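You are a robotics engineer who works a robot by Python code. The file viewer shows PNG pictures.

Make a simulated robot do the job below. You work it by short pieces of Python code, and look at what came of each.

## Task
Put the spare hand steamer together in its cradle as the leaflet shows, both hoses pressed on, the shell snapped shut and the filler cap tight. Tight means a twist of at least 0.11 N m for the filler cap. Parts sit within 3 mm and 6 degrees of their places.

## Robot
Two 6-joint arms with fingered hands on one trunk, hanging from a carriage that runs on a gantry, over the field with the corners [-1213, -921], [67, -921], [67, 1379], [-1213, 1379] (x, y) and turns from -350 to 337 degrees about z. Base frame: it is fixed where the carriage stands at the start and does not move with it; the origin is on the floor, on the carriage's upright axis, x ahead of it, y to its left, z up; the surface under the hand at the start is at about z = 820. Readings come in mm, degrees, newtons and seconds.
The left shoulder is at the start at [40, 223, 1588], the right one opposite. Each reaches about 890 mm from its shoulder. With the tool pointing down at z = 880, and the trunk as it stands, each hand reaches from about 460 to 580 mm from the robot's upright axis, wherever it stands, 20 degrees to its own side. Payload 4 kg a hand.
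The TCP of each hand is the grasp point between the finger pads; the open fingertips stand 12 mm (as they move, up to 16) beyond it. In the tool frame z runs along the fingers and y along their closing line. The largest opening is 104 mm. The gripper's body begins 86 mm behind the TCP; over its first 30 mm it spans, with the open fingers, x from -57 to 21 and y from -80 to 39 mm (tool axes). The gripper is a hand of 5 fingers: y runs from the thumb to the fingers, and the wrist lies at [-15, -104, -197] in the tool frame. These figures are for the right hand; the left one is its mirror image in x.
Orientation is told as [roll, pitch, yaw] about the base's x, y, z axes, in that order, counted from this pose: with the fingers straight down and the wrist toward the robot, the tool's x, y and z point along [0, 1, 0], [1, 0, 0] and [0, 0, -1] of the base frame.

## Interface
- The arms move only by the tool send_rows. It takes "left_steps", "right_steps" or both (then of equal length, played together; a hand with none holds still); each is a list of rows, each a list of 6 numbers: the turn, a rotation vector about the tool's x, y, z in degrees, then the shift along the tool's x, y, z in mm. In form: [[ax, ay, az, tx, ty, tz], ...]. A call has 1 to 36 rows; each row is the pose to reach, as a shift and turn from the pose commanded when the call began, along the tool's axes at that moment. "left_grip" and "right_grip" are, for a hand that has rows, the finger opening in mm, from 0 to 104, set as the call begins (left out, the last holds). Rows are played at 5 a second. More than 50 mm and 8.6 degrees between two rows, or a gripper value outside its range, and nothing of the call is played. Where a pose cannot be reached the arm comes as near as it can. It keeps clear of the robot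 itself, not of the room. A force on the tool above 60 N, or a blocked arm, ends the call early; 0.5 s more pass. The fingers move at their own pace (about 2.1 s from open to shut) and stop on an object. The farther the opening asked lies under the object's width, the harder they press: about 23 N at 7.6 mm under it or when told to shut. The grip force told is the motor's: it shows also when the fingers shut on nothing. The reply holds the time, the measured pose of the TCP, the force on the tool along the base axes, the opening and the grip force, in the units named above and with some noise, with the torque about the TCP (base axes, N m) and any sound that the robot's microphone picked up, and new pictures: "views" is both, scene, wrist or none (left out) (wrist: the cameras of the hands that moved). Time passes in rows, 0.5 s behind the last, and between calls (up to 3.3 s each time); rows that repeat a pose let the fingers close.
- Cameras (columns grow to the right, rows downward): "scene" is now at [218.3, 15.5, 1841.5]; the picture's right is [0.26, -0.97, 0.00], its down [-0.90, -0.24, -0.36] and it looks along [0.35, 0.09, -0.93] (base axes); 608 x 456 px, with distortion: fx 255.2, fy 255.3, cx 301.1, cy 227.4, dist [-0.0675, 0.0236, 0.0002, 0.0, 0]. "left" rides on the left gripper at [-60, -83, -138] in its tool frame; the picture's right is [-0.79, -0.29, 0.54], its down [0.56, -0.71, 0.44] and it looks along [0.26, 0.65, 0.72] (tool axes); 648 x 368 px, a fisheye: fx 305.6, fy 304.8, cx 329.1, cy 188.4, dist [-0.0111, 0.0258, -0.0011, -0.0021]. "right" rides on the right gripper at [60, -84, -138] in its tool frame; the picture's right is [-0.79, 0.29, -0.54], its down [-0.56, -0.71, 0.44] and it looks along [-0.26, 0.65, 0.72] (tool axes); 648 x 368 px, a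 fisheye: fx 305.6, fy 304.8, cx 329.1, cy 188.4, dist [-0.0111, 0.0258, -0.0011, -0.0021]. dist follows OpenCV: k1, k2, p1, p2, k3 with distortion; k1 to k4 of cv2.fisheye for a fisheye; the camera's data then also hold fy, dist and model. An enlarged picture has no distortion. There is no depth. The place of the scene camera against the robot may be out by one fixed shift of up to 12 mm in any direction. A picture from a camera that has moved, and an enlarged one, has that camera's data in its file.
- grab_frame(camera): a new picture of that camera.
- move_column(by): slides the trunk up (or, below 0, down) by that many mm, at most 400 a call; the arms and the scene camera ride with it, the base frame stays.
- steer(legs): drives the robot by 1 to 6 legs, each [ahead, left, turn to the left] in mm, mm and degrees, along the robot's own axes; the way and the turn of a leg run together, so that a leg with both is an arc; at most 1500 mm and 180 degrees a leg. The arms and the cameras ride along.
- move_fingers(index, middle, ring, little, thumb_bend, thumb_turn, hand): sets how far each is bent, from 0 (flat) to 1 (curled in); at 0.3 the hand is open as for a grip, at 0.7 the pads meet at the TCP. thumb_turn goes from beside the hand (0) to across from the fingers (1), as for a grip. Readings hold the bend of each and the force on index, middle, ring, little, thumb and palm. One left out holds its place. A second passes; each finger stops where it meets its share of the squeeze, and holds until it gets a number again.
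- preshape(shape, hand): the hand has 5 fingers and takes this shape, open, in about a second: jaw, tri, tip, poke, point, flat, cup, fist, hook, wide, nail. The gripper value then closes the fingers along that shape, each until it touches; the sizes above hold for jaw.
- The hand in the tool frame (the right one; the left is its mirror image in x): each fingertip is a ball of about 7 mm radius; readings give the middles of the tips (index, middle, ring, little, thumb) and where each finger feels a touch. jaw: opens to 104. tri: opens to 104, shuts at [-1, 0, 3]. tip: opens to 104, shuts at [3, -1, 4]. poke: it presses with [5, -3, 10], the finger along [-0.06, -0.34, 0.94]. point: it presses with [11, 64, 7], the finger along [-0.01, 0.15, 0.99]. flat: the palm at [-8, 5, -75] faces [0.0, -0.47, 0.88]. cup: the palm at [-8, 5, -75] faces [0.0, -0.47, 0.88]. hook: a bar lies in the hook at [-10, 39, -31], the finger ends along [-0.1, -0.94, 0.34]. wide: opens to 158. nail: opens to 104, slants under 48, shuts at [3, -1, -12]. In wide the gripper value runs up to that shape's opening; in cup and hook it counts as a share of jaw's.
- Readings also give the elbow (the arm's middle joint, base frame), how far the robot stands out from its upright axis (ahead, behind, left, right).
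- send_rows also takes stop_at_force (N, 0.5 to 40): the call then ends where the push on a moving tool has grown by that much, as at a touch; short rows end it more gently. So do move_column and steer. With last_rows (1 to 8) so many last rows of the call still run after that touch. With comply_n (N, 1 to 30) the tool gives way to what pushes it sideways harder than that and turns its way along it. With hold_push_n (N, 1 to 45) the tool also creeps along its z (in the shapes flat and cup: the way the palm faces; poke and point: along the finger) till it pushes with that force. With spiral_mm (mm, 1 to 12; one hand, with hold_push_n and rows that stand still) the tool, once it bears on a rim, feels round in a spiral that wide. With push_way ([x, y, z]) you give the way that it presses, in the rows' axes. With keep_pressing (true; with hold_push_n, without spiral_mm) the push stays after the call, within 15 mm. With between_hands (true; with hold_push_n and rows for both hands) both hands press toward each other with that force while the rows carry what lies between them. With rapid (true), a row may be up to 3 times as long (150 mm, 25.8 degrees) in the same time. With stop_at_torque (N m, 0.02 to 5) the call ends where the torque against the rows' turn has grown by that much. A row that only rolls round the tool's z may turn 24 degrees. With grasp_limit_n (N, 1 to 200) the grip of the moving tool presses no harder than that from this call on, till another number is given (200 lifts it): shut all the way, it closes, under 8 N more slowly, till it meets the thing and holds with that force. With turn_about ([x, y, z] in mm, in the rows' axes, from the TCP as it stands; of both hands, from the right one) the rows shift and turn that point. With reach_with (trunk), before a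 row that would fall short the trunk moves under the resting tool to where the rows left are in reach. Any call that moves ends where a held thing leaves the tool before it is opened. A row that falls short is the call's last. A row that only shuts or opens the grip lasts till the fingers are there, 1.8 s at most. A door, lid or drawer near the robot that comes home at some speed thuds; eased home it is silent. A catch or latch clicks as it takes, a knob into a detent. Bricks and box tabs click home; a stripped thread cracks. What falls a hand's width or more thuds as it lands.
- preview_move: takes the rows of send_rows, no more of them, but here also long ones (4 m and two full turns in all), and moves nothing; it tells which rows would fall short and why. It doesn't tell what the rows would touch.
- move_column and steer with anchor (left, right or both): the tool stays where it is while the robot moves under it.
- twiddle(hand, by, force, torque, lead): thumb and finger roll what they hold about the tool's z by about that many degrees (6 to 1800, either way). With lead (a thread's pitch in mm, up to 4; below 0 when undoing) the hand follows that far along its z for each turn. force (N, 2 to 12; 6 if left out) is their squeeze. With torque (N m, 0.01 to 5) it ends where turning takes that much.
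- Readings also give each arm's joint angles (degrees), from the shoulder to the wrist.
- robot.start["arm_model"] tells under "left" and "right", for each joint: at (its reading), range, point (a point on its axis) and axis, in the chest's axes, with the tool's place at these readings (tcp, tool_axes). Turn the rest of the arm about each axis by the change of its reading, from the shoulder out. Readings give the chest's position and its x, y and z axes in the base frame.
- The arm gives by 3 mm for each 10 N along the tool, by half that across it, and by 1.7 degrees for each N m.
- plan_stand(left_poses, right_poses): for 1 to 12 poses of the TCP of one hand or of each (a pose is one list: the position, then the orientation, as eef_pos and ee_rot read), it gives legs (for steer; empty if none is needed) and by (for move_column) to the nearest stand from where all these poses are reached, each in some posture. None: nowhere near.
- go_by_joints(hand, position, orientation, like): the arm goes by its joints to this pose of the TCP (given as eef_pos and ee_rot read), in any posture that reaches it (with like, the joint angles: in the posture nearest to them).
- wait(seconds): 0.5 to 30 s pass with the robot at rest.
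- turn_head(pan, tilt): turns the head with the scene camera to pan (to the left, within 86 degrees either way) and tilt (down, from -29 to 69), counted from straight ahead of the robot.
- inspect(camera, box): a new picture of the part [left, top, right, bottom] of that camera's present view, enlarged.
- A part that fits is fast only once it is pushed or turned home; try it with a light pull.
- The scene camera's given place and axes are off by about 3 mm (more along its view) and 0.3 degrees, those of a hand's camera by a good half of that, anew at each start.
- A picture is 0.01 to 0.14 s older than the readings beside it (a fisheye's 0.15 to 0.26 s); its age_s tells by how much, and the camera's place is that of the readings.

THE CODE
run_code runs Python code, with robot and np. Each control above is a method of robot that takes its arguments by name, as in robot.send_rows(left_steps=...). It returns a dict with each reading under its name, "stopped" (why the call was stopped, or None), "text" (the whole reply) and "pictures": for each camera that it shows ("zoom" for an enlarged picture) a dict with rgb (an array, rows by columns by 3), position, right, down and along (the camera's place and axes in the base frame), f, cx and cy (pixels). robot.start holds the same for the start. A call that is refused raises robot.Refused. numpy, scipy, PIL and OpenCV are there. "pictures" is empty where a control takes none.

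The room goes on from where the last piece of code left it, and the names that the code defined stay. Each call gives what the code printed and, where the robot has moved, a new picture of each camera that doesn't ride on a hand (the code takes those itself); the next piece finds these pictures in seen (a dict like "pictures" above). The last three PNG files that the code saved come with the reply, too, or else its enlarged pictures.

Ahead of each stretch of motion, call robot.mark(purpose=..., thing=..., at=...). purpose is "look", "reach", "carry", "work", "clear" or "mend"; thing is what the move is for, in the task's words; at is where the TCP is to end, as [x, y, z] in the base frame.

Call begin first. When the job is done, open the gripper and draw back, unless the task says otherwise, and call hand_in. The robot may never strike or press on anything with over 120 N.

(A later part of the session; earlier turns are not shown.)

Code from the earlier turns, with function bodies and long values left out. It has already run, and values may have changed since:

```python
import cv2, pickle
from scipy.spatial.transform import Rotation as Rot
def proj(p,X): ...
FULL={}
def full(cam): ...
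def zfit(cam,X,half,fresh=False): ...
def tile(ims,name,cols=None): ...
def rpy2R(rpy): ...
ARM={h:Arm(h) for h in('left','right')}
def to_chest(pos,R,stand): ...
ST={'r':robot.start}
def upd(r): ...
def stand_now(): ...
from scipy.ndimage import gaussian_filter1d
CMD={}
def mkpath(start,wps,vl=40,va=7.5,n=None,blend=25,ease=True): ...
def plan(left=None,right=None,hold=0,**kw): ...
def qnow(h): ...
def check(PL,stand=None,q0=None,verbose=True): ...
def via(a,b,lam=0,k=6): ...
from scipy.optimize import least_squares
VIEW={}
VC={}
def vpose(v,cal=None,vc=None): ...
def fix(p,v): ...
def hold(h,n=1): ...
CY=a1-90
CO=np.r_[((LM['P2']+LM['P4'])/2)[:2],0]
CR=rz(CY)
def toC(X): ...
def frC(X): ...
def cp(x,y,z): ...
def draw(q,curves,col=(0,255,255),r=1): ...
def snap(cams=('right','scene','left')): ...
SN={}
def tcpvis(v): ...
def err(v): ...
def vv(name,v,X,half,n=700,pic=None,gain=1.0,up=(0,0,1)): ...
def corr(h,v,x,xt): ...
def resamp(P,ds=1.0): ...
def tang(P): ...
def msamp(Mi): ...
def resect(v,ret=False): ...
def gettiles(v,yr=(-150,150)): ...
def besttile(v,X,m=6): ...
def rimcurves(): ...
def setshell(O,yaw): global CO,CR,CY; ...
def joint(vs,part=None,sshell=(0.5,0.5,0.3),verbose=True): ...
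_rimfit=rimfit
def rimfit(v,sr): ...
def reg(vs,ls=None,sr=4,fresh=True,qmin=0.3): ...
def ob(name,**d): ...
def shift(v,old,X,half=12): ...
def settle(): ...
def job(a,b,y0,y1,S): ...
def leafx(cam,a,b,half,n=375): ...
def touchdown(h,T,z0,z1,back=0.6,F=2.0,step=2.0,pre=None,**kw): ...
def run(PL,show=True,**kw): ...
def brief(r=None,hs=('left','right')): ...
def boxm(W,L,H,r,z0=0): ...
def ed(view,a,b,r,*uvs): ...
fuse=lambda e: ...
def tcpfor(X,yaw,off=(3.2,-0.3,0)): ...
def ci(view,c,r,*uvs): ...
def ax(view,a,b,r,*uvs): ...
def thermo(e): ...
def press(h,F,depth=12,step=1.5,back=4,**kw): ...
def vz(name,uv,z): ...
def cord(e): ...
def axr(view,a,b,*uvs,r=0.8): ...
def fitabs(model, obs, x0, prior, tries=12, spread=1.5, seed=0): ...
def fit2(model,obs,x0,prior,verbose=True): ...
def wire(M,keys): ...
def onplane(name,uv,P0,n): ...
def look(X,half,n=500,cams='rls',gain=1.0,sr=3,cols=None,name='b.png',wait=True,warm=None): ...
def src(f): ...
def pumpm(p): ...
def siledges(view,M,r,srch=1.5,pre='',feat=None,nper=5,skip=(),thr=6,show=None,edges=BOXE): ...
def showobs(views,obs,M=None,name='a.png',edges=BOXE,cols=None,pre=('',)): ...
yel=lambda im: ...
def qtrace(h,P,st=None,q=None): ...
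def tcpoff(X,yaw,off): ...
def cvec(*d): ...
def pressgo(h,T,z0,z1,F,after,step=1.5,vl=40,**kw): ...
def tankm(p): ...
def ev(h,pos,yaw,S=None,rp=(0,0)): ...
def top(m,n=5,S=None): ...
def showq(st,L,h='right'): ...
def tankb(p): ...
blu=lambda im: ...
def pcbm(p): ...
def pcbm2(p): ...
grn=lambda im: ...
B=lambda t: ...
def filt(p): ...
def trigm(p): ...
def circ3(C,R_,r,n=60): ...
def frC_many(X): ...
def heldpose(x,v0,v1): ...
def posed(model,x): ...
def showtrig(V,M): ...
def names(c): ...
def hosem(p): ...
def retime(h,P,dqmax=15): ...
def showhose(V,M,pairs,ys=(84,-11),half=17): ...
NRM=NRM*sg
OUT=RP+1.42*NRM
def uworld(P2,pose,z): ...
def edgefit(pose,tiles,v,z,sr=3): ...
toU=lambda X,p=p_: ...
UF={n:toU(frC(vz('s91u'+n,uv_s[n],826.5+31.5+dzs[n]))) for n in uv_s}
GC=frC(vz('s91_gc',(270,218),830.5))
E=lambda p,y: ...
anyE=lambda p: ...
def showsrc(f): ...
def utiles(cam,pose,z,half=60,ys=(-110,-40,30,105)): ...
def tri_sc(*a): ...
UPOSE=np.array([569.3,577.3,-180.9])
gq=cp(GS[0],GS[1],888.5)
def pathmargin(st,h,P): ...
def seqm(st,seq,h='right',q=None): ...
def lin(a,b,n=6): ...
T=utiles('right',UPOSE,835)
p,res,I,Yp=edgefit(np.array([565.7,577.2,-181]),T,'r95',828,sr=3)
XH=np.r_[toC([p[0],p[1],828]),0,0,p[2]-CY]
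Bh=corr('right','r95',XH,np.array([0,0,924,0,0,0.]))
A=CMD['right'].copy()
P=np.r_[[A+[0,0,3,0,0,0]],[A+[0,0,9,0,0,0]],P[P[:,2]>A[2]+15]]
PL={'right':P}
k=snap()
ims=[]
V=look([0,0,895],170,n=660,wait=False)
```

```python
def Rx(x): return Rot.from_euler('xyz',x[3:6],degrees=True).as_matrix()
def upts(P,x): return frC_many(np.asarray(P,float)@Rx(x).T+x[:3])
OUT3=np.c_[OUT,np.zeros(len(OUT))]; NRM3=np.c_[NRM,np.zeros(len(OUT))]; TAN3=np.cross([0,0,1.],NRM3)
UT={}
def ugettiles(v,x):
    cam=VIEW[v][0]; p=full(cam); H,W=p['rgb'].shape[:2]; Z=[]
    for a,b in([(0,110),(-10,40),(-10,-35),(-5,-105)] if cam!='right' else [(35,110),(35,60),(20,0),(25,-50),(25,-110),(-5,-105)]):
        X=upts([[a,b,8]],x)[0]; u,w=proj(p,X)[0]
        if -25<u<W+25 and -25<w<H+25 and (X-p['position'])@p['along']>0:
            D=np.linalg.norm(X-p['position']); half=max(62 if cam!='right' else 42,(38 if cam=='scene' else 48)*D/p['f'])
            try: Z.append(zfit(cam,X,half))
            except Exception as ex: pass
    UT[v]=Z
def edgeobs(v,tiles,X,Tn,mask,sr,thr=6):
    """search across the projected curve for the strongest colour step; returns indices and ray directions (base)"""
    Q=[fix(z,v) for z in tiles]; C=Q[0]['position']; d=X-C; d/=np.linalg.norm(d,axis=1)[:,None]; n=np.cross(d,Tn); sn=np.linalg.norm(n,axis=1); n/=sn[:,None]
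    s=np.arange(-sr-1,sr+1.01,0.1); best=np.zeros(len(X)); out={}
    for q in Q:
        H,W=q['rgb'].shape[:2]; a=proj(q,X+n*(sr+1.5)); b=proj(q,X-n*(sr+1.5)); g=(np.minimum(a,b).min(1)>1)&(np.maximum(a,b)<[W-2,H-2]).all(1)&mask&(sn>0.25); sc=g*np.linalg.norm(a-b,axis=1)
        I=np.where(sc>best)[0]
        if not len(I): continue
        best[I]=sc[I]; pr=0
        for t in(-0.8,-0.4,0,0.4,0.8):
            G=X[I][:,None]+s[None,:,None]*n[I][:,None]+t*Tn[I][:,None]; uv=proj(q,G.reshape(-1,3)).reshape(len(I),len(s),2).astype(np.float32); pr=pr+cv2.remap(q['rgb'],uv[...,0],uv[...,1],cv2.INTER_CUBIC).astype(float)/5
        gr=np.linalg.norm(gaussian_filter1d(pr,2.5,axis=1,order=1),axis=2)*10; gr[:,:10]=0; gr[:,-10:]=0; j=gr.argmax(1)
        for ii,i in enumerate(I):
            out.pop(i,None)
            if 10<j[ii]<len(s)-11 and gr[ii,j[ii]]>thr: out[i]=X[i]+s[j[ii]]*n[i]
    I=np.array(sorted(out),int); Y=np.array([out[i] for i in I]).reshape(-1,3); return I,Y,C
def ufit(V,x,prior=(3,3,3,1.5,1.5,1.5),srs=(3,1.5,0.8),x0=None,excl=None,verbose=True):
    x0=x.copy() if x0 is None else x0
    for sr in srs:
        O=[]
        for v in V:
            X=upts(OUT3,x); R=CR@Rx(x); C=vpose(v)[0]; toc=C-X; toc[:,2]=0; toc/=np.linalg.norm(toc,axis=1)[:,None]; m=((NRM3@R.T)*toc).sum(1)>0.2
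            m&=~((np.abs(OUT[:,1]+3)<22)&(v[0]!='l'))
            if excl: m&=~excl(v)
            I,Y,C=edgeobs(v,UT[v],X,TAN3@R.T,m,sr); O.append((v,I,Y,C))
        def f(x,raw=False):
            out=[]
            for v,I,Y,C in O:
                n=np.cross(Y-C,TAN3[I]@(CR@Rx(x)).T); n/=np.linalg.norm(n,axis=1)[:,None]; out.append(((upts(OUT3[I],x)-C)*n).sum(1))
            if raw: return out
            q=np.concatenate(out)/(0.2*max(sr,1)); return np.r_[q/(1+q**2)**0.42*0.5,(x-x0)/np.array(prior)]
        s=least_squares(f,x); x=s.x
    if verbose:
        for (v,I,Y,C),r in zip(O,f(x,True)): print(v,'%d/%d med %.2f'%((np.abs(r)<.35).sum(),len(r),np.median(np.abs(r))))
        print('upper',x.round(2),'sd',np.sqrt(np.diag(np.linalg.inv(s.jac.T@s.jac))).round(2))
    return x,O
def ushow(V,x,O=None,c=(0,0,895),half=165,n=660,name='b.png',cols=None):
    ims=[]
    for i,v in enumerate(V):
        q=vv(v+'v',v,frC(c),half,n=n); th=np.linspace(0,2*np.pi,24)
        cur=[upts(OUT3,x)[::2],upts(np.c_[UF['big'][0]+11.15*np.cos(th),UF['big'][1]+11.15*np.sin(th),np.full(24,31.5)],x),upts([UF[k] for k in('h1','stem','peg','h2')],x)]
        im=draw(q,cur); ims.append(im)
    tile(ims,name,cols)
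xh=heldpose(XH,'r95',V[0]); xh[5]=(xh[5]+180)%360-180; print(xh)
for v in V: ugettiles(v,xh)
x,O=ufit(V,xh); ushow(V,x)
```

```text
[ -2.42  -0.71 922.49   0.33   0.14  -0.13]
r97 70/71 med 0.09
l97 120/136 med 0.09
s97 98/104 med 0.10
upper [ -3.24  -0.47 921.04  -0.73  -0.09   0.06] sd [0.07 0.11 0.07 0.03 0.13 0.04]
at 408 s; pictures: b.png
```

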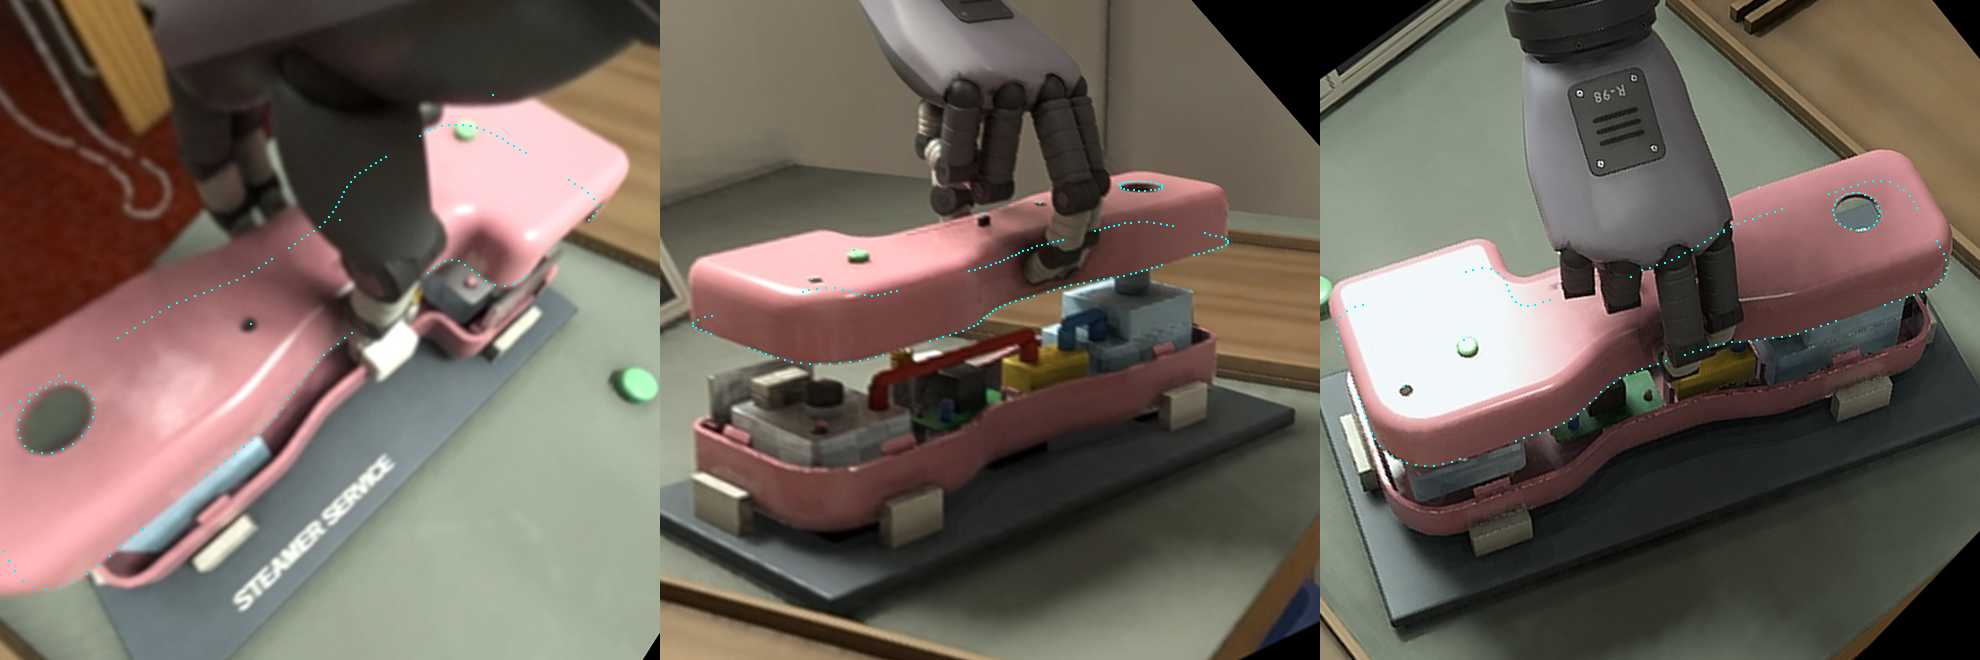

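```python
x97=x.copy(); V97=list(V)
def circfit(V,c,r,pose=None,half=None,srs=(1.5,0.8),pr=(2,2,2,1),tiles=None,side=None,verbose=True):
    """horizontal circle (centre c in the frame 'pose' of the cradle, radius r) from edges"""
    pose=np.zeros(6) if pose is None else pose; th=np.linspace(0,2*np.pi,36,endpoint=False); U=np.c_[np.cos(th),np.sin(th),0*th]; Tn=np.c_[-np.sin(th),np.cos(th),0*th]@(CR@Rx(pose)).T
    y0=np.r_[c,r]; y=y0.copy(); TL={}
    for v in V:
        cam=VIEW[v][0]; X=upts([c],pose)[0]; D=np.linalg.norm(X-vpose(v)[0]); p=FULL[cam]
        try: TL[v]=tiles[v] if tiles else [zfit(cam,X,max(half or r+8,(38 if cam=='scene' else 30)*D/p['f']))]
        except Exception as e: print(v,e)
    for sr in srs:
        O=[]
        for v in TL:
            m=np.ones(36,bool)
            if side is not None:
                toc=vpose(v)[0]-upts([y[:3]],pose)[0]; toc[2]=0; toc/=np.linalg.norm(toc); m=((U@(CR@Rx(pose)).T)@toc)*side>-0.2
            I,Y,C=edgeobs(v,TL[v],upts(y[:3]+y[3]*U,pose),Tn,m,sr); O.append((v,I,Y,C))
        def f(y,raw=False):
            out=[]
            for v,I,Y,C in O:
                n=np.cross(Y-C,Tn[I]); n/=np.linalg.norm(n,axis=1)[:,None]; out.append(((upts(y[:3]+y[3]*U[I],pose)-C)*n).sum(1))
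            if raw: return out
            q=np.concatenate(out)/(0.2*max(sr,1)); return np.r_[q/(1+q**2)**0.42*0.5,(y-y0)/np.array(pr)]
        y=least_squares(f,y).x
    if verbose: print(y.round(2),['%s %d/%d'%(o[0],(np.abs(r_)<.3).sum(),len(r_)) for o,r_ in zip(O,f(y,True))])
    return y,TL
ims=[]; th=np.linspace(0,2*np.pi,20)
for nm,r_,VV_ in[('big',11.15,V),('h1',3,V[:2]),('h2',3,V[1:]),('peg',5,V)]:
    y,TL=circfit(VV_,UF[nm],r_,x97)
    for v in VV_:
        q=vv(v+nm,v,upts([y[:3]],x97)[0],max(r_*1.6,9),n=380,pic=TL[v][0]); ims.append(draw(q,[upts(np.c_[y[0]+y[3]*np.cos(th),y[1]+y[3]*np.sin(th),np.full(20,y[2])],x97)]))
tile(ims,'b.png',cols=5)
```

```text
[  -6.1  -104.17   31.1    11.13] ['r97 34/35', 'l97 13/31', 's97 34/35']
[  6.71 -40.13  31.9    3.08] ['r97 36/36', 'l97 15/16']
[-21.53 128.57  30.92   2.98] ['l97 36/36', 's97 36/36']
[-9.47 95.19 34.47  4.52] ['r97 17/32', 'l97 17/24', 's97 17/32']
at 408 s; pictures: b.png
```

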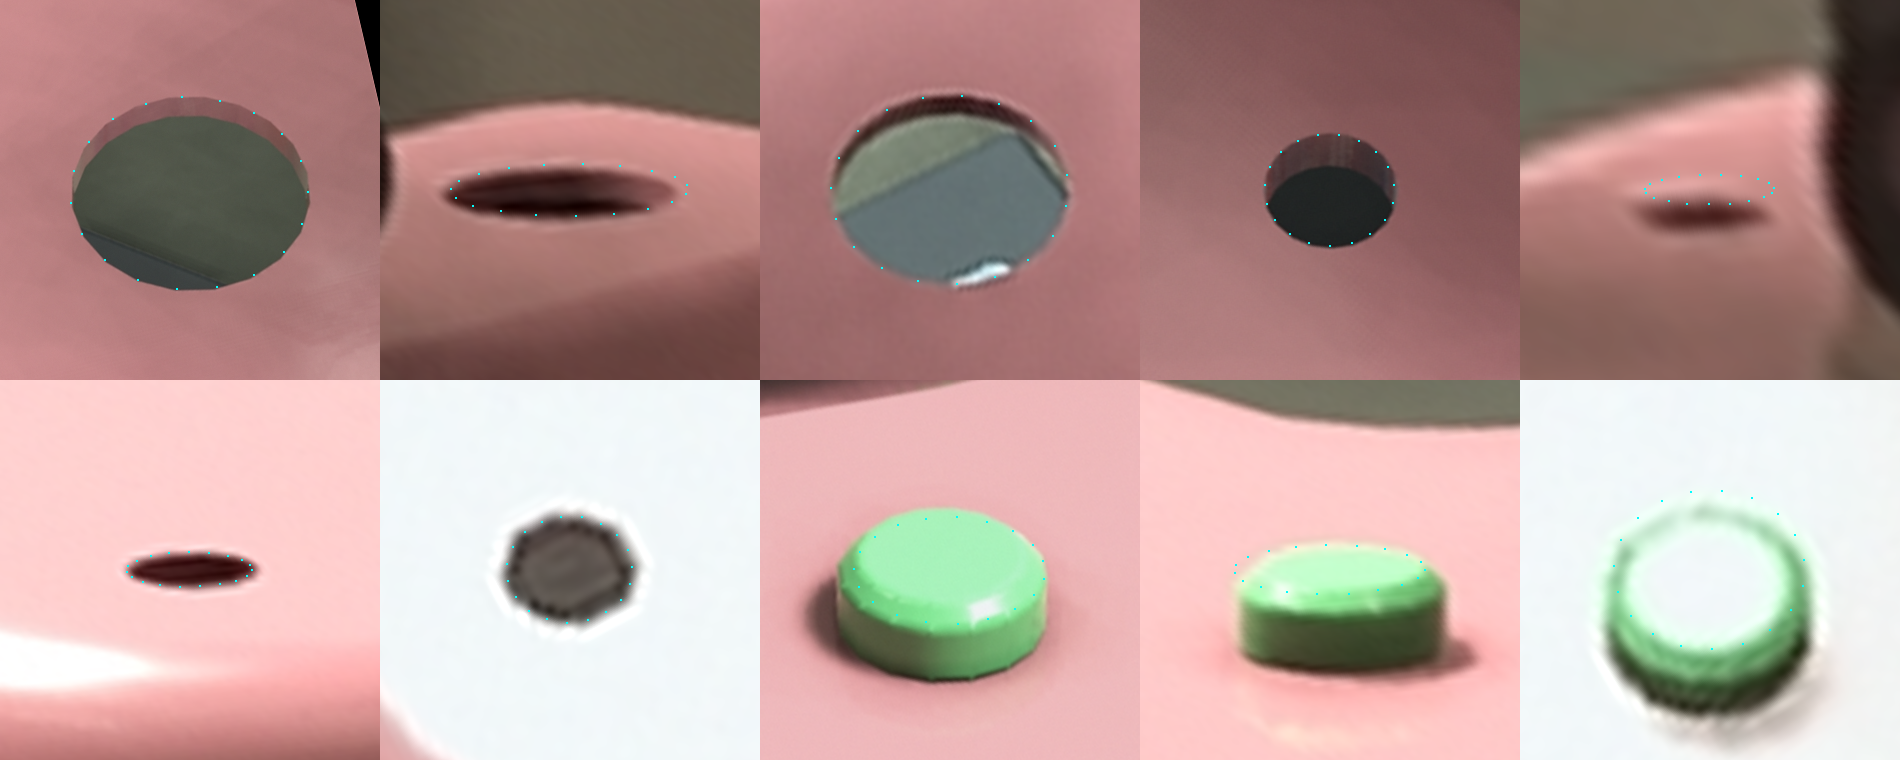

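```python
UF['big']=np.array([-6.1,-104.2,31.1]); UF['h2']=np.array([-21.5,128.6,31.0]); UF['h1']=np.array([6.9,-40.1,31.1]); UF['peg']=np.array([-9.5,95.5,34.7])
T1=corr('right',V[0],x97,np.array([0,0,920,0,0,0.])); T2=T1-[0,0,26,0,0,0]; print(CMD['right'],T1)
robot.mark(purpose='carry',thing='upper shell',at=[float(T2[0]),float(T2[1]),888.0])
P=np.r_[[0.5*(CMD['right']+T1)],[T1],lin(T1,T2,6)]
r=run({'right':P},stop_at_force=3)
V=look([0,0,885],165,n=660)
xh=heldpose(x97,'r97',V[0]); print(xh)
for v in V: ugettiles(v,xh)
x,O=ufit(V,xh,srs=(1.5,0.8)); ushow(V,x,c=(0,0,885))
```

```text
[435.75 223.23 941.     0.     0.   161.24] [438.92 222.39 939.93  -0.73  -0.09 161.18]
t 410.1 stopped:  | base [-127.8, 427.9, 47.9] z 1411.6
  right [436.8, 224.4, 912.5] [-0.5, -0.3, 161.0] F [-0.3, 0.3, -0.7] open 43.6 grip 23.0 m-c [-2.1  2.  -1.4]
  + right_touch [[8.4, 26.2, 4.0], [-10.3, 25.3, 4.2], None, None, [-0.2, -28.8, 3.4]]
snap 98
r98 [-0.44 -0.66 -0.6  -0.04  0.02  0.08] rim 72/86 0.08 marks [0.2  1.12]
l98 [-0.54  1.09 -0.81 -0.01  0.11  0.03] rim 152/156 0.08 marks []
s98 [ 0.6  -0.01 -0.07  0.01 -0.03  0.  ] rim 134/149 0.10 marks []
shell [442.96 224.09   0.  ] -18.79
[  0.69   0.39 894.28  -0.26   0.03  -0.05]
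r98 67/70 med 0.11
l98 130/139 med 0.09
s98 102/106 med 0.11
upper [  0.72   0.66 893.5   -0.35  -0.25  -0.03] sd [0.08 0.11 0.1  0.04 0.18 0.04]
at 411 s; pictures: scene, b.png
```

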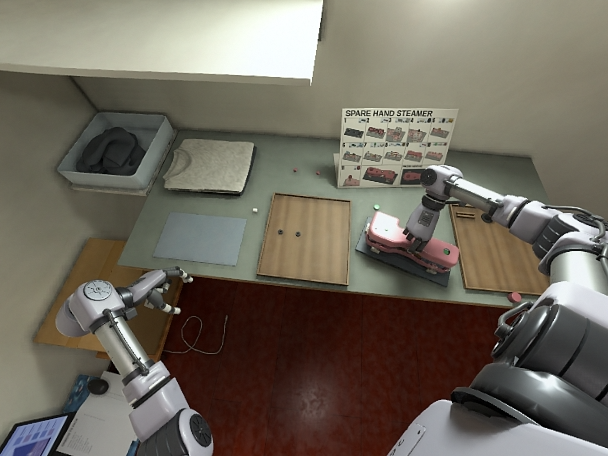

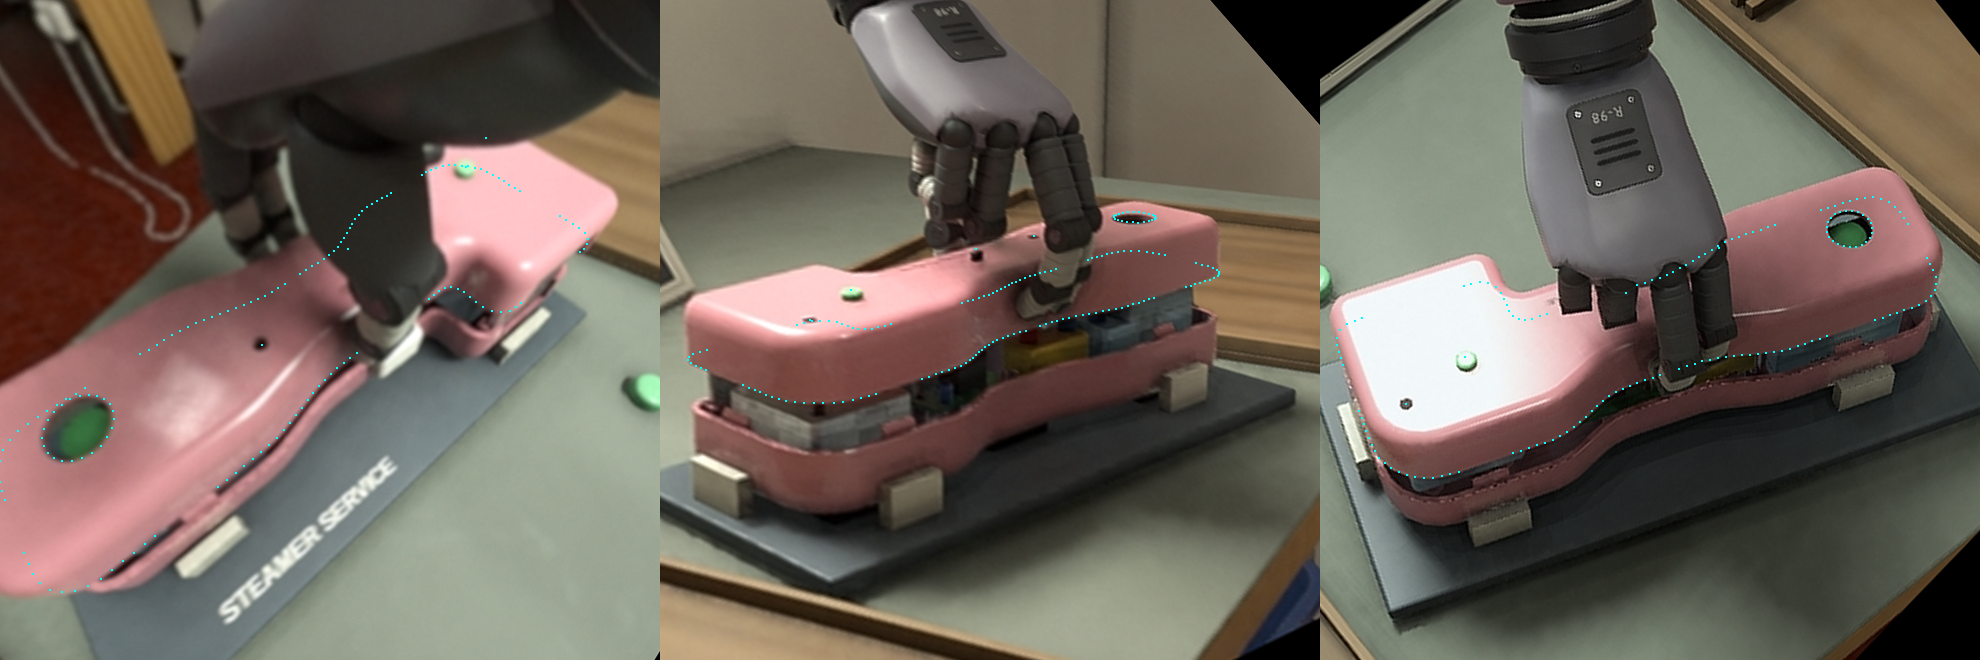

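```python
x98=x.copy()
T1=corr('right',V[0],x98,np.array([0,-0.3,893,0,0,0.])); T2=T1-[0,0,15,0,0,0]
P=np.r_[[T1],lin(T1,T2,6)]
r=run({'right':P},stop_at_force=3)
settle(); brief(hs=['right'])
def look2(c=(0,0,880),half=165,xprev=None,vprev=None,cams='rls',sr=2):
    V=look(list(c),half,n=660,cams=cams,wait=False,sr=sr)
    xh=heldpose(xprev,vprev,V[0]) if vprev else xprev.copy(); print('held',xh.round(2))
    for v in V: ugettiles(v,xh)
    x,O=ufit(V,xh,srs=(1.5,0.8)); ushow(V,x,c=c,half=half); return V,x
V,x=look2(xprev=x98,vprev='r98')
```

```text
t 412.3 stopped:  | base [-127.8, 427.9, 47.9] z 1411.6
  right [435.5, 222.8, 896.6] [-1.0, -0.6, 161.1] F [0.0, 0.7, -1.6] open 43.6 grip 23.3 m-c [-2.5  1.2 -1.8]
  + right_touch [[7.7, 25.1, 4.0], [-9.9, 25.0, 4.0], None, None, [0.0, -28.9, 2.6]]
t 412.8 stopped:  | base [-127.8, 427.9, 47.9] z 1411.6
  right [435.3, 222.8, 896.7] [-1.0, -0.6, 161.2] F [0.2, -1.0, 0.5] open 43.6 grip 22.8 m-c [-2.7  1.2 -1.7]
  + right_mean force [0.0, 0.34, -0.63]
  + right_touch [[7.7, 25.7, 4.1], [-10.8, 25.1, 3.6], None, None, [0.4, -28.6, 2.9]]
snap 99
r99 [-0.99 -0.67 -1.83 -0.06  0.03  0.05] rim 71/85 0.12 marks []
l99 [-0.47  1.25 -0.8   0.    0.07  0.02] rim 146/155 0.09 marks []
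s99 [ 0.53 -0.06  0.2  -0.01 -0.03  0.01] rim 95/115 0.14 marks []
shell [443.03 223.87   0.  ] -18.81
held [ -0.35  -0.75 877.74   0.04   0.07  -0.07]
r99 57/68 med 0.10
l99 140/143 med 0.10
s99 103/107 med 0.08
upper [ -0.39  -0.94 877.89  -0.38   0.63  -0.32] sd [0.07 0.1  0.08 0.04 0.14 0.04]
at 413 s; pictures: scene, b.png
```

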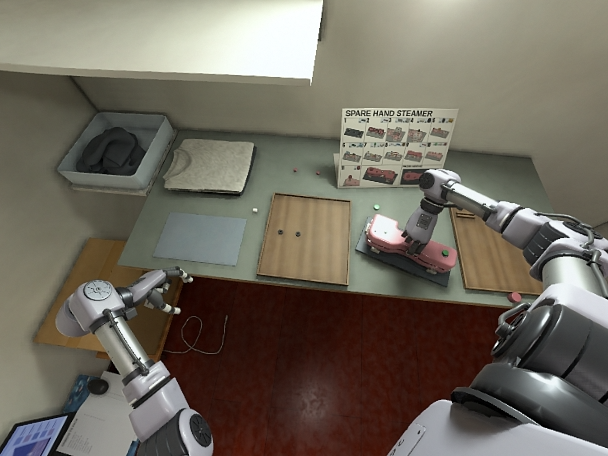

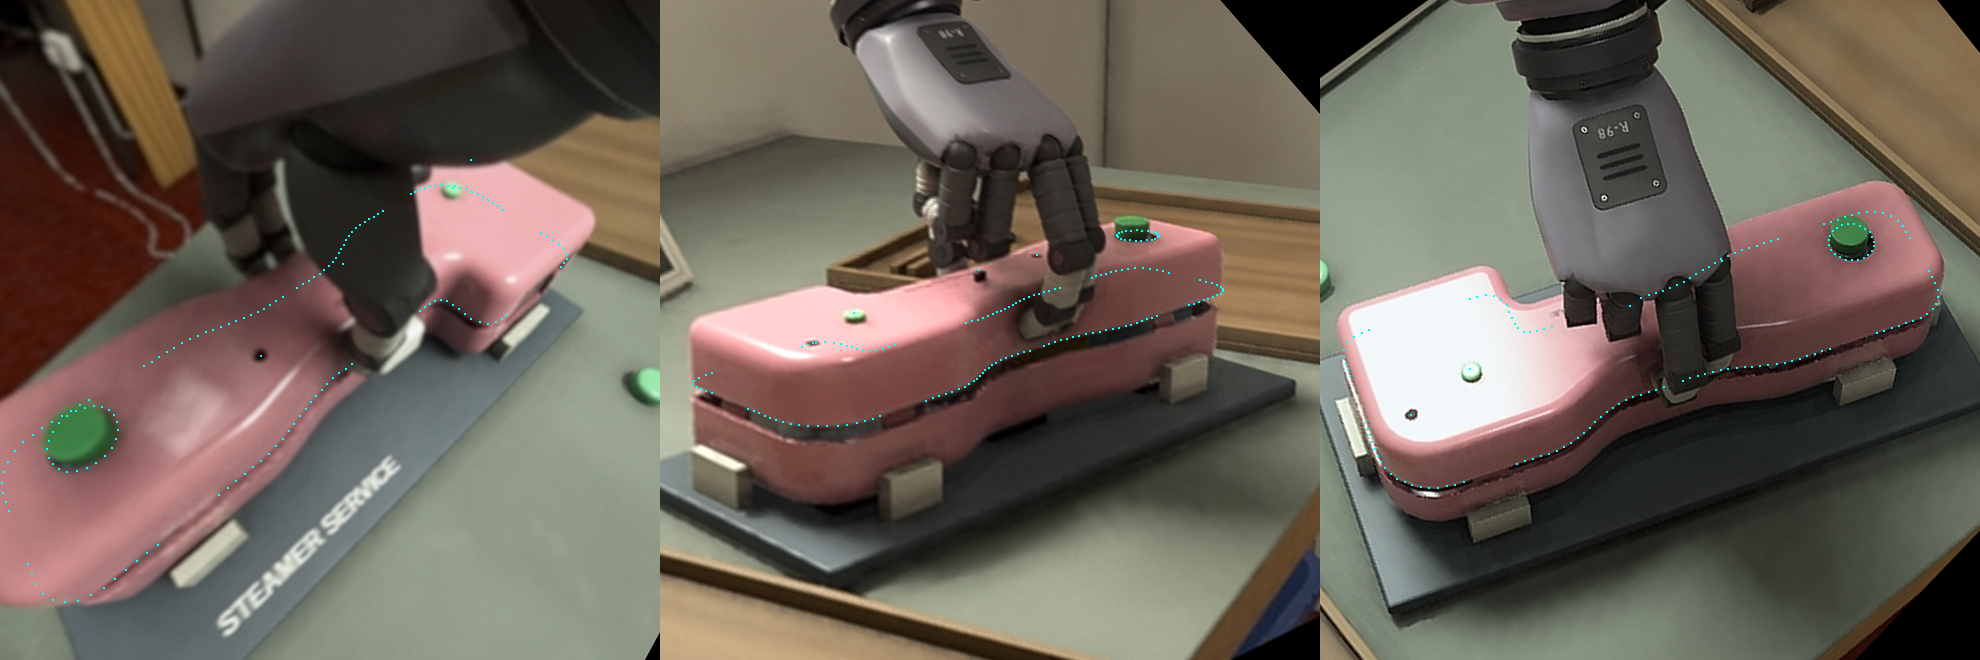

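```python
x99=np.array([-0.38,-0.85,877.85,-0.25,0.3,-0.2])
T1=corr('right',V[0],x99,np.array([0,-0.1,877.5,0,0,0.])); T2=T1-[0,0,10,0,0,0]
P=np.r_[[T1],lin(T1,T2,8)]
r=run({'right':P},stop_at_force=4); print([l for l in r['text'].split('\n') if 'heard' in l or 'touch in' in l])
settle(); brief(hs=['right']); print(ST['r']['right_torque'])
k=snap(); Vn=[c+str(k) for c in 'rls']
for a,b in zip(Vn[1:],['l98','s98']): VC[a]=VC[b].copy()
VC[Vn[0]]=VC['r98'].copy(); VC[Vn[0]][:3]=0; VC[Vn[0]][:3]=(SN[k]['meas']['right'][0]+tcpvis('r98')[0]-SN[98]['meas']['right'][0])-tcpvis(Vn[0])[0]
tile([vv(v+'v',v,frC([0,0,875]),160,n=660) for v in Vn],'b.png'); print(heldpose(x98,'r98',Vn[0]).round(2))
```

```text
t 415.2 stopped: stopped in row 9 (right hand): the force on the tool changed by as much as was asked; the commanded pose now l | base [-127.8, 427.9, 47.9] z 1411.5
  right [435.7, 224.2, 889.4] [-1.1, -0.1, 161.1] F [0.0, -1.2, 0.5] open 43.2 grip 22.8 m-c [0. 0. 0.]
  + right_touch [[8.3, 25.6, 3.9], [-10.3, 25.0, 4.2], None, None, [0.6, -29.2, 3.1]]
  + heard snap
['heard: snap']
t 415.8 stopped:  | base [-127.8, 427.9, 47.9] z 1411.6
  right [435.7, 224.2, 889.4] [-1.1, -0.1, 161.1] F [0.0, 0.0, 1.2] open 43.2 grip 23.0 m-c [0. 0. 0.]
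  + right_mean force [-0.44, -0.38, 0.81]
  + right_touch [[8.4, 27.0, 3.6], [-10.1, 25.4, 4.3], None, None, [-0.2, -29.4, 3.0]]
[-0.03, -0.02, 0.03]
snap 100
[ -0.66   0.4  870.96   0.25  -0.4    0.06]
at 416 s; pictures: scene, b.png
```

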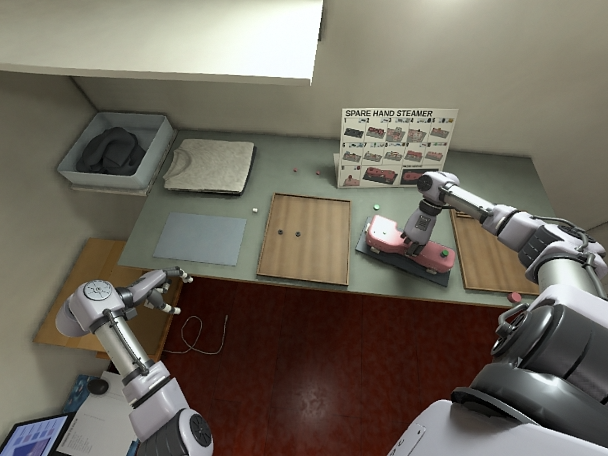

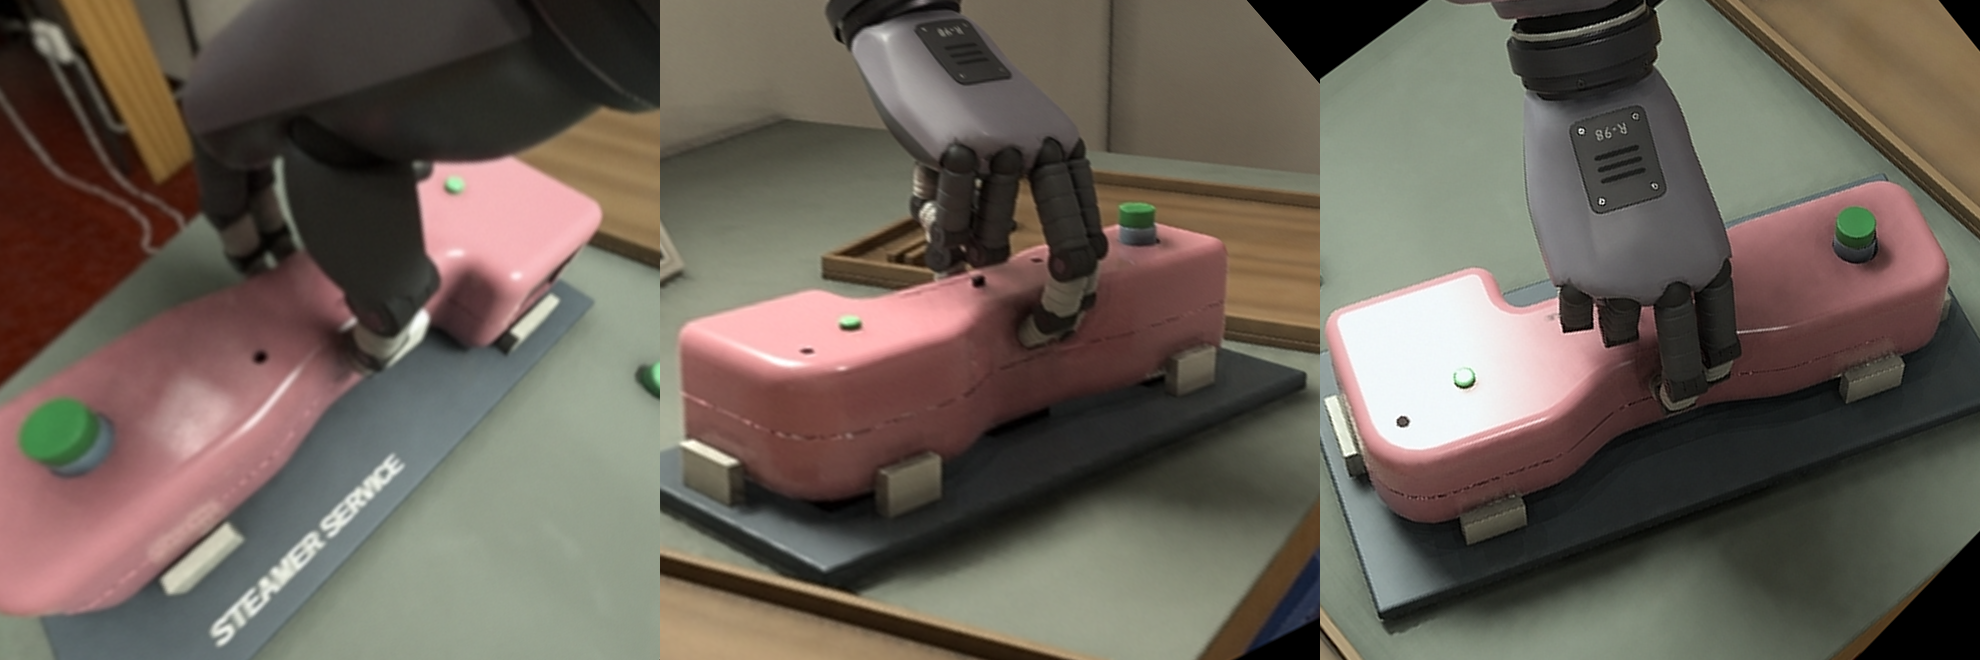

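```python
robot.mark(purpose='work',thing='upper shell',at=[float(x) for x in CMD['right'][:3]])
z_before=CMD['right'][2]
r=press('right',20,depth=12,step=1.5,back=5); print([l for l in r['text'].split('\n') if 'heard' in l or 'touch in' in l or 'stopped' in l])
settle(); brief(hs=['right'])
k=snap(); Vn=[c+str(k) for c in 'rls']
for a,b in zip(Vn,['r100','l98','s98']): VC[a]=VC[b].copy()
ims=[vv('t%d'%i,v,frC(X),h,n=500) for i,(v,X,h) in enumerate([(Vn[1],[-25,125,872],45),(Vn[1],[-40,-105,872],45),(Vn[2],[-25,125,872],45),(Vn[2],[-35,-110,872],45),(Vn[0],[30,-100,872],40),(Vn[0],[50,85,872],45),(Vn[0],[25,-40,872],35),(Vn[2],[-30,10,872],50)])]
tile(ims,'b.png',cols=4)
```

```text
t 418.4 stopped:  | base [-127.8, 427.9, 47.9] z 1411.4
  right [436.5, 224.2, 890.2] [-1.0, -0.1, 161.0] F [1.2, -0.2, -4.3] open 43.3 grip 23.3 m-c [0. 0. 0.]
  + right_touch [[7.9, 26.3, 3.9], [-10.9, 25.3, 4.2], None, None, [0.3, -29.7, 2.9]]
  + a touch in row 7; it went on from row 9 
['a touch in row 7; it went on from row 9']
t 418.9 stopped:  | base [-127.8, 427.9, 47.9] z 1411.5
  right [436.5, 224.3, 890.3] [-1.0, -0.1, 161.0] F [0.8, -0.5, -5.0] open 43.2 grip 23.2 m-c [0.  0.1 0.1]
  + right_mean force [1.08, -0.53, -4.66]
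  + right_touch [[8.3, 26.4, 4.2], [-9.6, 25.8, 3.9], None, None, [-0.6, -29.6, 2.9]]
snap 101
at 419 s; pictures: scene, b.png
```

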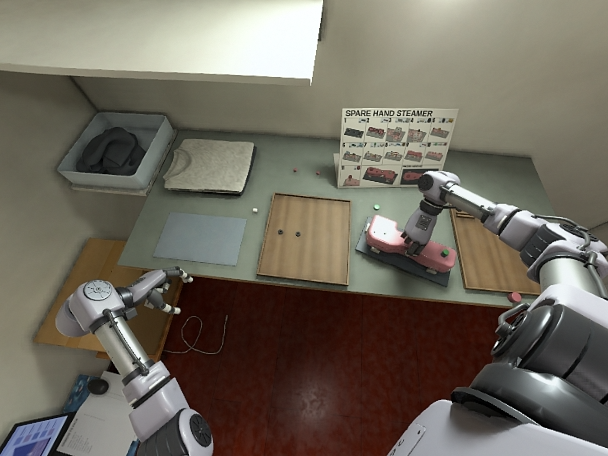

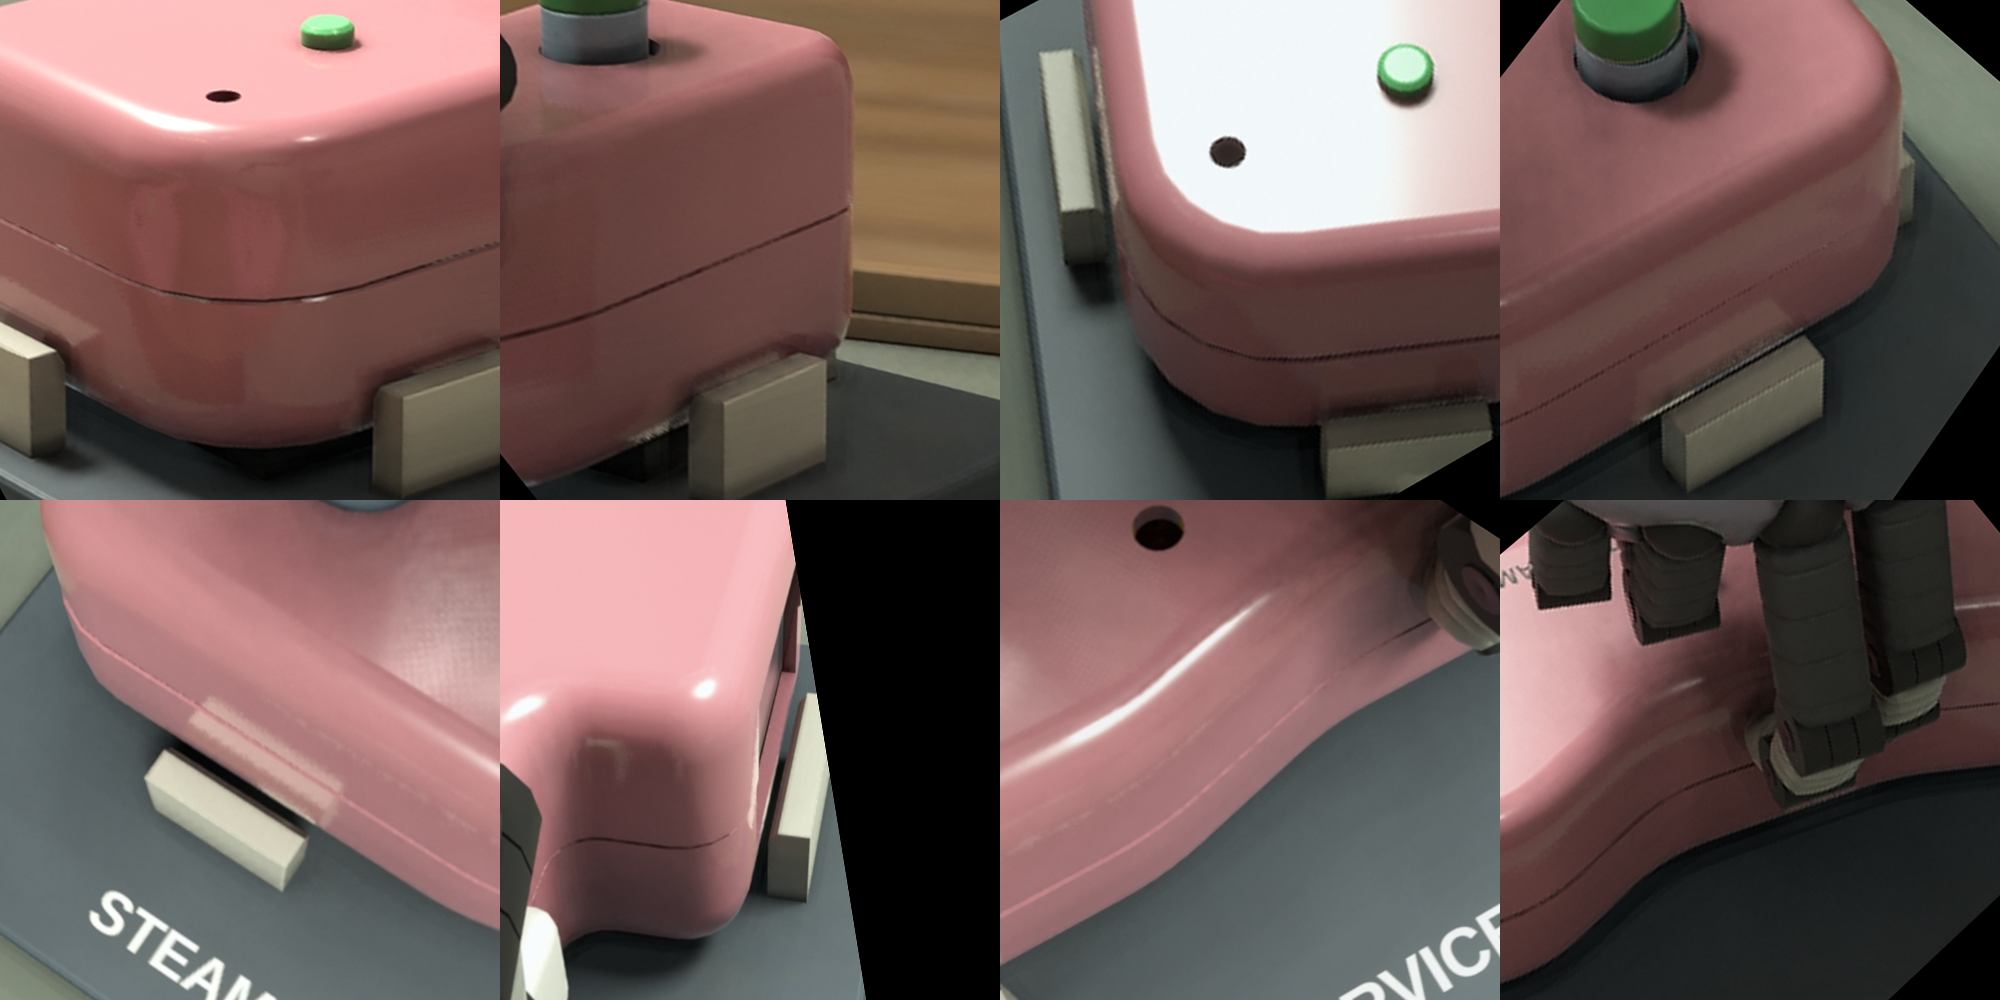

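```python
print(GC)
PEG=np.array(cp(-9.5,95.5,913)); st=stand_now(); q0=qnow('right'); A=CMD['right'].copy()
for yg in(130,115,100,85,70,55):
    G=np.r_[615,320,832,0,0,yg]
    for lam in(-0.4,0,0.4):
        P=mkpath(A,[A+[0,0,45,0,0,0]]+via(A+[0,0,60,0,0,0],G+[0,0,100,0,0,0],lam)+[G]); o,q=seqm(st,[P],q=q0)
        o2=[seqm(st,[mkpath(G,[G+[0,0,100,0,0,0],np.r_[PEG+[0,0,20],0,0,yp],np.r_[PEG,0,0,yp]])],q=q)[0][0] for yp in(yg,yg+20)]
        print(yg,lam,o,o2,q.round(0))
```

```text
[615.17 319.72 830.5 ]
130 -0.4 [-132] [-123, -123] [  35.   38.   27.   62. -103. -132.]
130 0 [-127] [-117, -117] [  31.   38.   33.   65. -105. -128.]
130 0.4 [-146] [-136, -136] [  50.   36.    2.   50.  -98. -144.]
115 -0.4 [-110] [-100, -100] [  33.   40.   27.   71.  -93. -118.]
115 0 [-73] [-65, -65] [  21.   42.   45.   79.  -91. -107.]
115 0.4 [-86] [-76, -76] [  24.   41.   40.   77.  -94. -110.]
100 -0.4 [-70] [-59, -59] [  28.   42.   32.   79.  -81. -103.]
100 0 [-73] [-63, -63] [  29.   42.   30.   78.  -81. -104.]
100 0.4 [-70] [-59, -59] [  28.   42.   32.   79.  -81. -103.]
85 -0.4 [-39] [4, 5] [ 29.  43.  26.  81. -69. -95.]
85 0 [-48] [-9, -9] [  42.   42.    7.   76.  -69. -106.]
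85 0.4 [-49] [-850, -850] [  45.   41.    2.   75.  -68. -109.]
70 -0.4 [19] [-56, 10] [ 18.  44.  39.  83. -55. -75.]
70 0 [19] [-56, 10] [ 18.  44.  39.  83. -55. -75.]
70 0.4 [19] [-56, 10] [ 18.  44.  39.  83. -55. -75.]
55 -0.4 [25] [-49, -38] [  6.  45.  56.  75. -43. -48.]
55 0 [25] [-49, -38] [  6.  45.  56.  75. -43. -48.]
55 0.4 [19] [-49, -38] [  6.  45.  56.  75. -43. -48.]
at 419 s; pictures: none, as the robot has not moved
```

```python
def seqm2(st,P,q,h='right'):
    a=ARM[h]; mm=np.full(6,999.); em=0; dq=0; w5=999
    for w in P:
        p,R=to_chest(w[:3],rpy2R(w[3:]),st); q2,e=a.ik(p,R,q); dq=max(dq,np.abs(q2-q).max()); q=q2; mm=np.minimum(mm,a.margin(q)); em=max(em,e); w5=min(w5,abs(q[4]))
    return 'm%d(j%d) e%.0f dq%d w%d'%(mm.min(),mm.argmin(),em,dq,w5),q
for yg in(80,70,60,50):
    G=np.r_[615,320,832,0,0,yg]
    P=mkpath(A,[A+[0,0,45,0,0,0]]+via(A+[0,0,55,0,0,0],G+[-30,-15,100,0,0,0],0)+[G+[0,0,45,0,0,0],G]); o,q=seqm2(st,P,q0); print(yg,o,q.round(0))
    for yp in(90,100,110,120,130):
        o2,q2=seqm2(st,mkpath(G,[G+[0,0,60,0,0,0],np.r_[G[:2]*0.7+PEG[:2]*0.3,930,0,0,yg*0.6+yp*0.4],np.r_[PEG+[0,0,20],0,0,yp],np.r_[PEG,0,0,yp]]),q); print('    ',yp,o2,q2.round(0))
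```

```text
80 m-10(j2) e15 dq24 w54 [  39.   43.    9.   78.  -63. -101.]
     90 m1(j2) e0 dq23 w25 [-37.  77.  98. 113. -29. -66.]
     100 m1(j2) e0 dq23 w39 [-30.  72.  94. 111. -42. -75.]
     110 m1(j2) e0 dq24 w52 [-23.  68.  91. 108. -55. -82.]
     120 m1(j2) e0 dq24 w63 [-17.  64.  87. 104. -66. -89.]
     130 m1(j2) e0 dq22 w63 [-11.  60.  84.  99. -77. -96.]
70 m19(j2) e0 dq14 w44 [ 18.  44.  39.  83. -55. -75.]
     90 m10(j4) e0 dq12 w25 [-37.  77.  98. 113. -29. -66.]
     100 m24(j4) e0 dq12 w39 [-30.  72.  94. 111. -42. -75.]
     110 m26(j2) e0 dq10 w51 [-23.  68.  91. 108. -55. -82.]
     120 m25(j2) e0 dq9 w54 [-17.  64.  87. 104. -66. -89.]
     130 m26(j2) e0 dq10 w54 [-11.  60.  84.  99. -77. -96.]
60 m19(j4) e0 dq13 w34 [  9.  45.  51.  79. -47. -57.]
     90 m10(j4) e0 dq14 w25 [-37.  77.  98. 113. -29. -66.]
     100 m23(j4) e0 dq9 w38 [-30.  72.  94. 111. -42. -75.]
     110 m31(j4) e0 dq7 w46 [-23.  68.  91. 108. -55. -82.]
     120 m31(j4) e0 dq7 w46 [-17.  64.  87. 104. -66. -89.]
     130 m31(j4) e0 dq8 w46 [-11.  60.  84.  99. -77. -96.]
50 m12(j4) e0 dq16 w27 [  4.  44.  59.  70. -40. -38.]
     90 m9(j4) e0 dq15 w24 [-37.  77.  98. 113. -29. -66.]
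     100 m21(j4) e0 dq8 w36 [-30.  72.  94. 111. -42. -75.]
     110 m24(j4) e0 dq8 w39 [-23.  68.  91. 108. -55. -82.]
     120 m24(j4) e0 dq8 w39 [-17.  64.  87. 104. -66. -89.]
     130 m24(j4) e0 dq8 w39 [-11.  60.  84.  99. -77. -96.]
at 419 s; pictures: none, as the robot has not moved
```

```python
robot.mark(purpose='clear',thing='upper shell',at=[float(A[0]),float(A[1]),945.0])
r=run({'right':np.array([A-[0,0,1.6,0,0,0]])})
r=run(hold('right',1),right_grip=68,grasp_limit_n=200)
A=CMD['right'].copy()
G=np.r_[GC[:2],860,0,0,65]
P=mkpath(A,[A+[0,0,45,0,0,0]]+via(A+[0,0,55,0,0,0],G+[-30,-15,70,0,0,0],0)+[G+[0,0,25,0,0,0],G],vl=35)
P=np.r_[[A+[0,0,8,0,0,0]],[A+[0,0,24,0,0,0]],P[(P[:,2]>A[2]+36)|(np.arange(len(P))>5)]]
check({'right':P}); print(P.round(0))
```

```text
t 419.3 stopped:  | base [-127.8, 427.9, 47.9] z 1411.6
  right [434.8, 222.8, 889.7] [-1.0, -0.2, 161.0] F [1.2, -1.4, -3.8] open 43.2 grip 23.5 m-c [-1.7 -1.4  1.1]
  + right_touch [[8.1, 26.2, 3.7], [-10.2, 26.4, 4.1], None, None, [0.3, -28.9, 2.7]]
t 420.9 stopped:  | base [-127.8, 427.9, 47.9] z 1411.6
  right [435.1, 223.1, 889.9] [-1.1, -0.1, 161.1] F [-0.2, 0.0, -1.2] open 67.9 grip 0.0 m-c [-1.4 -1.1  1.3]
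  + right_mean force [0.24, -0.15, -1.32]
right rows 18 margins [43. 71. 37. 48. 25. 44.] err 0.0 maxdq 12 qend [  7.  48.  57.  82. -50. -57.] elbow [ 293.  179. 1188.] wrist [ 585.  219. 1057.]
[[436. 224. 897.  -1.  -0. 161.]
 [436. 224. 913.  -1.  -0. 161.]
 [448. 230. 937.  -1.  -0. 154.]
 [459. 237. 940.  -1.  -0. 146.]
 [471. 243. 940.  -1.  -0. 139.]
 [482. 249. 939.  -1.  -0. 131.]
 [494. 255. 938.  -1.  -0. 124.]
 [505. 261. 937.  -1.  -0. 117.]
 [517. 268. 936.  -0.  -0. 109.]
 [528. 274. 935.  -0.  -0. 102.]
 [540. 280. 934.  -0.  -0.  94.]
 [551. 286. 933.  -0.  -0.  87.]
 [563. 292. 932.  -0.  -0.  80.]
 [574. 299. 931.  -0.  -0.  72.]
 [590. 307. 922.  -0.  -0.  65.]
 [608. 316. 894.  -0.  -0.  65.]
 [615. 319. 871.   0.   0.  65.]
 [615. 320. 860.   0.   0.  65.]]
at 421 s; pictures: scene
```

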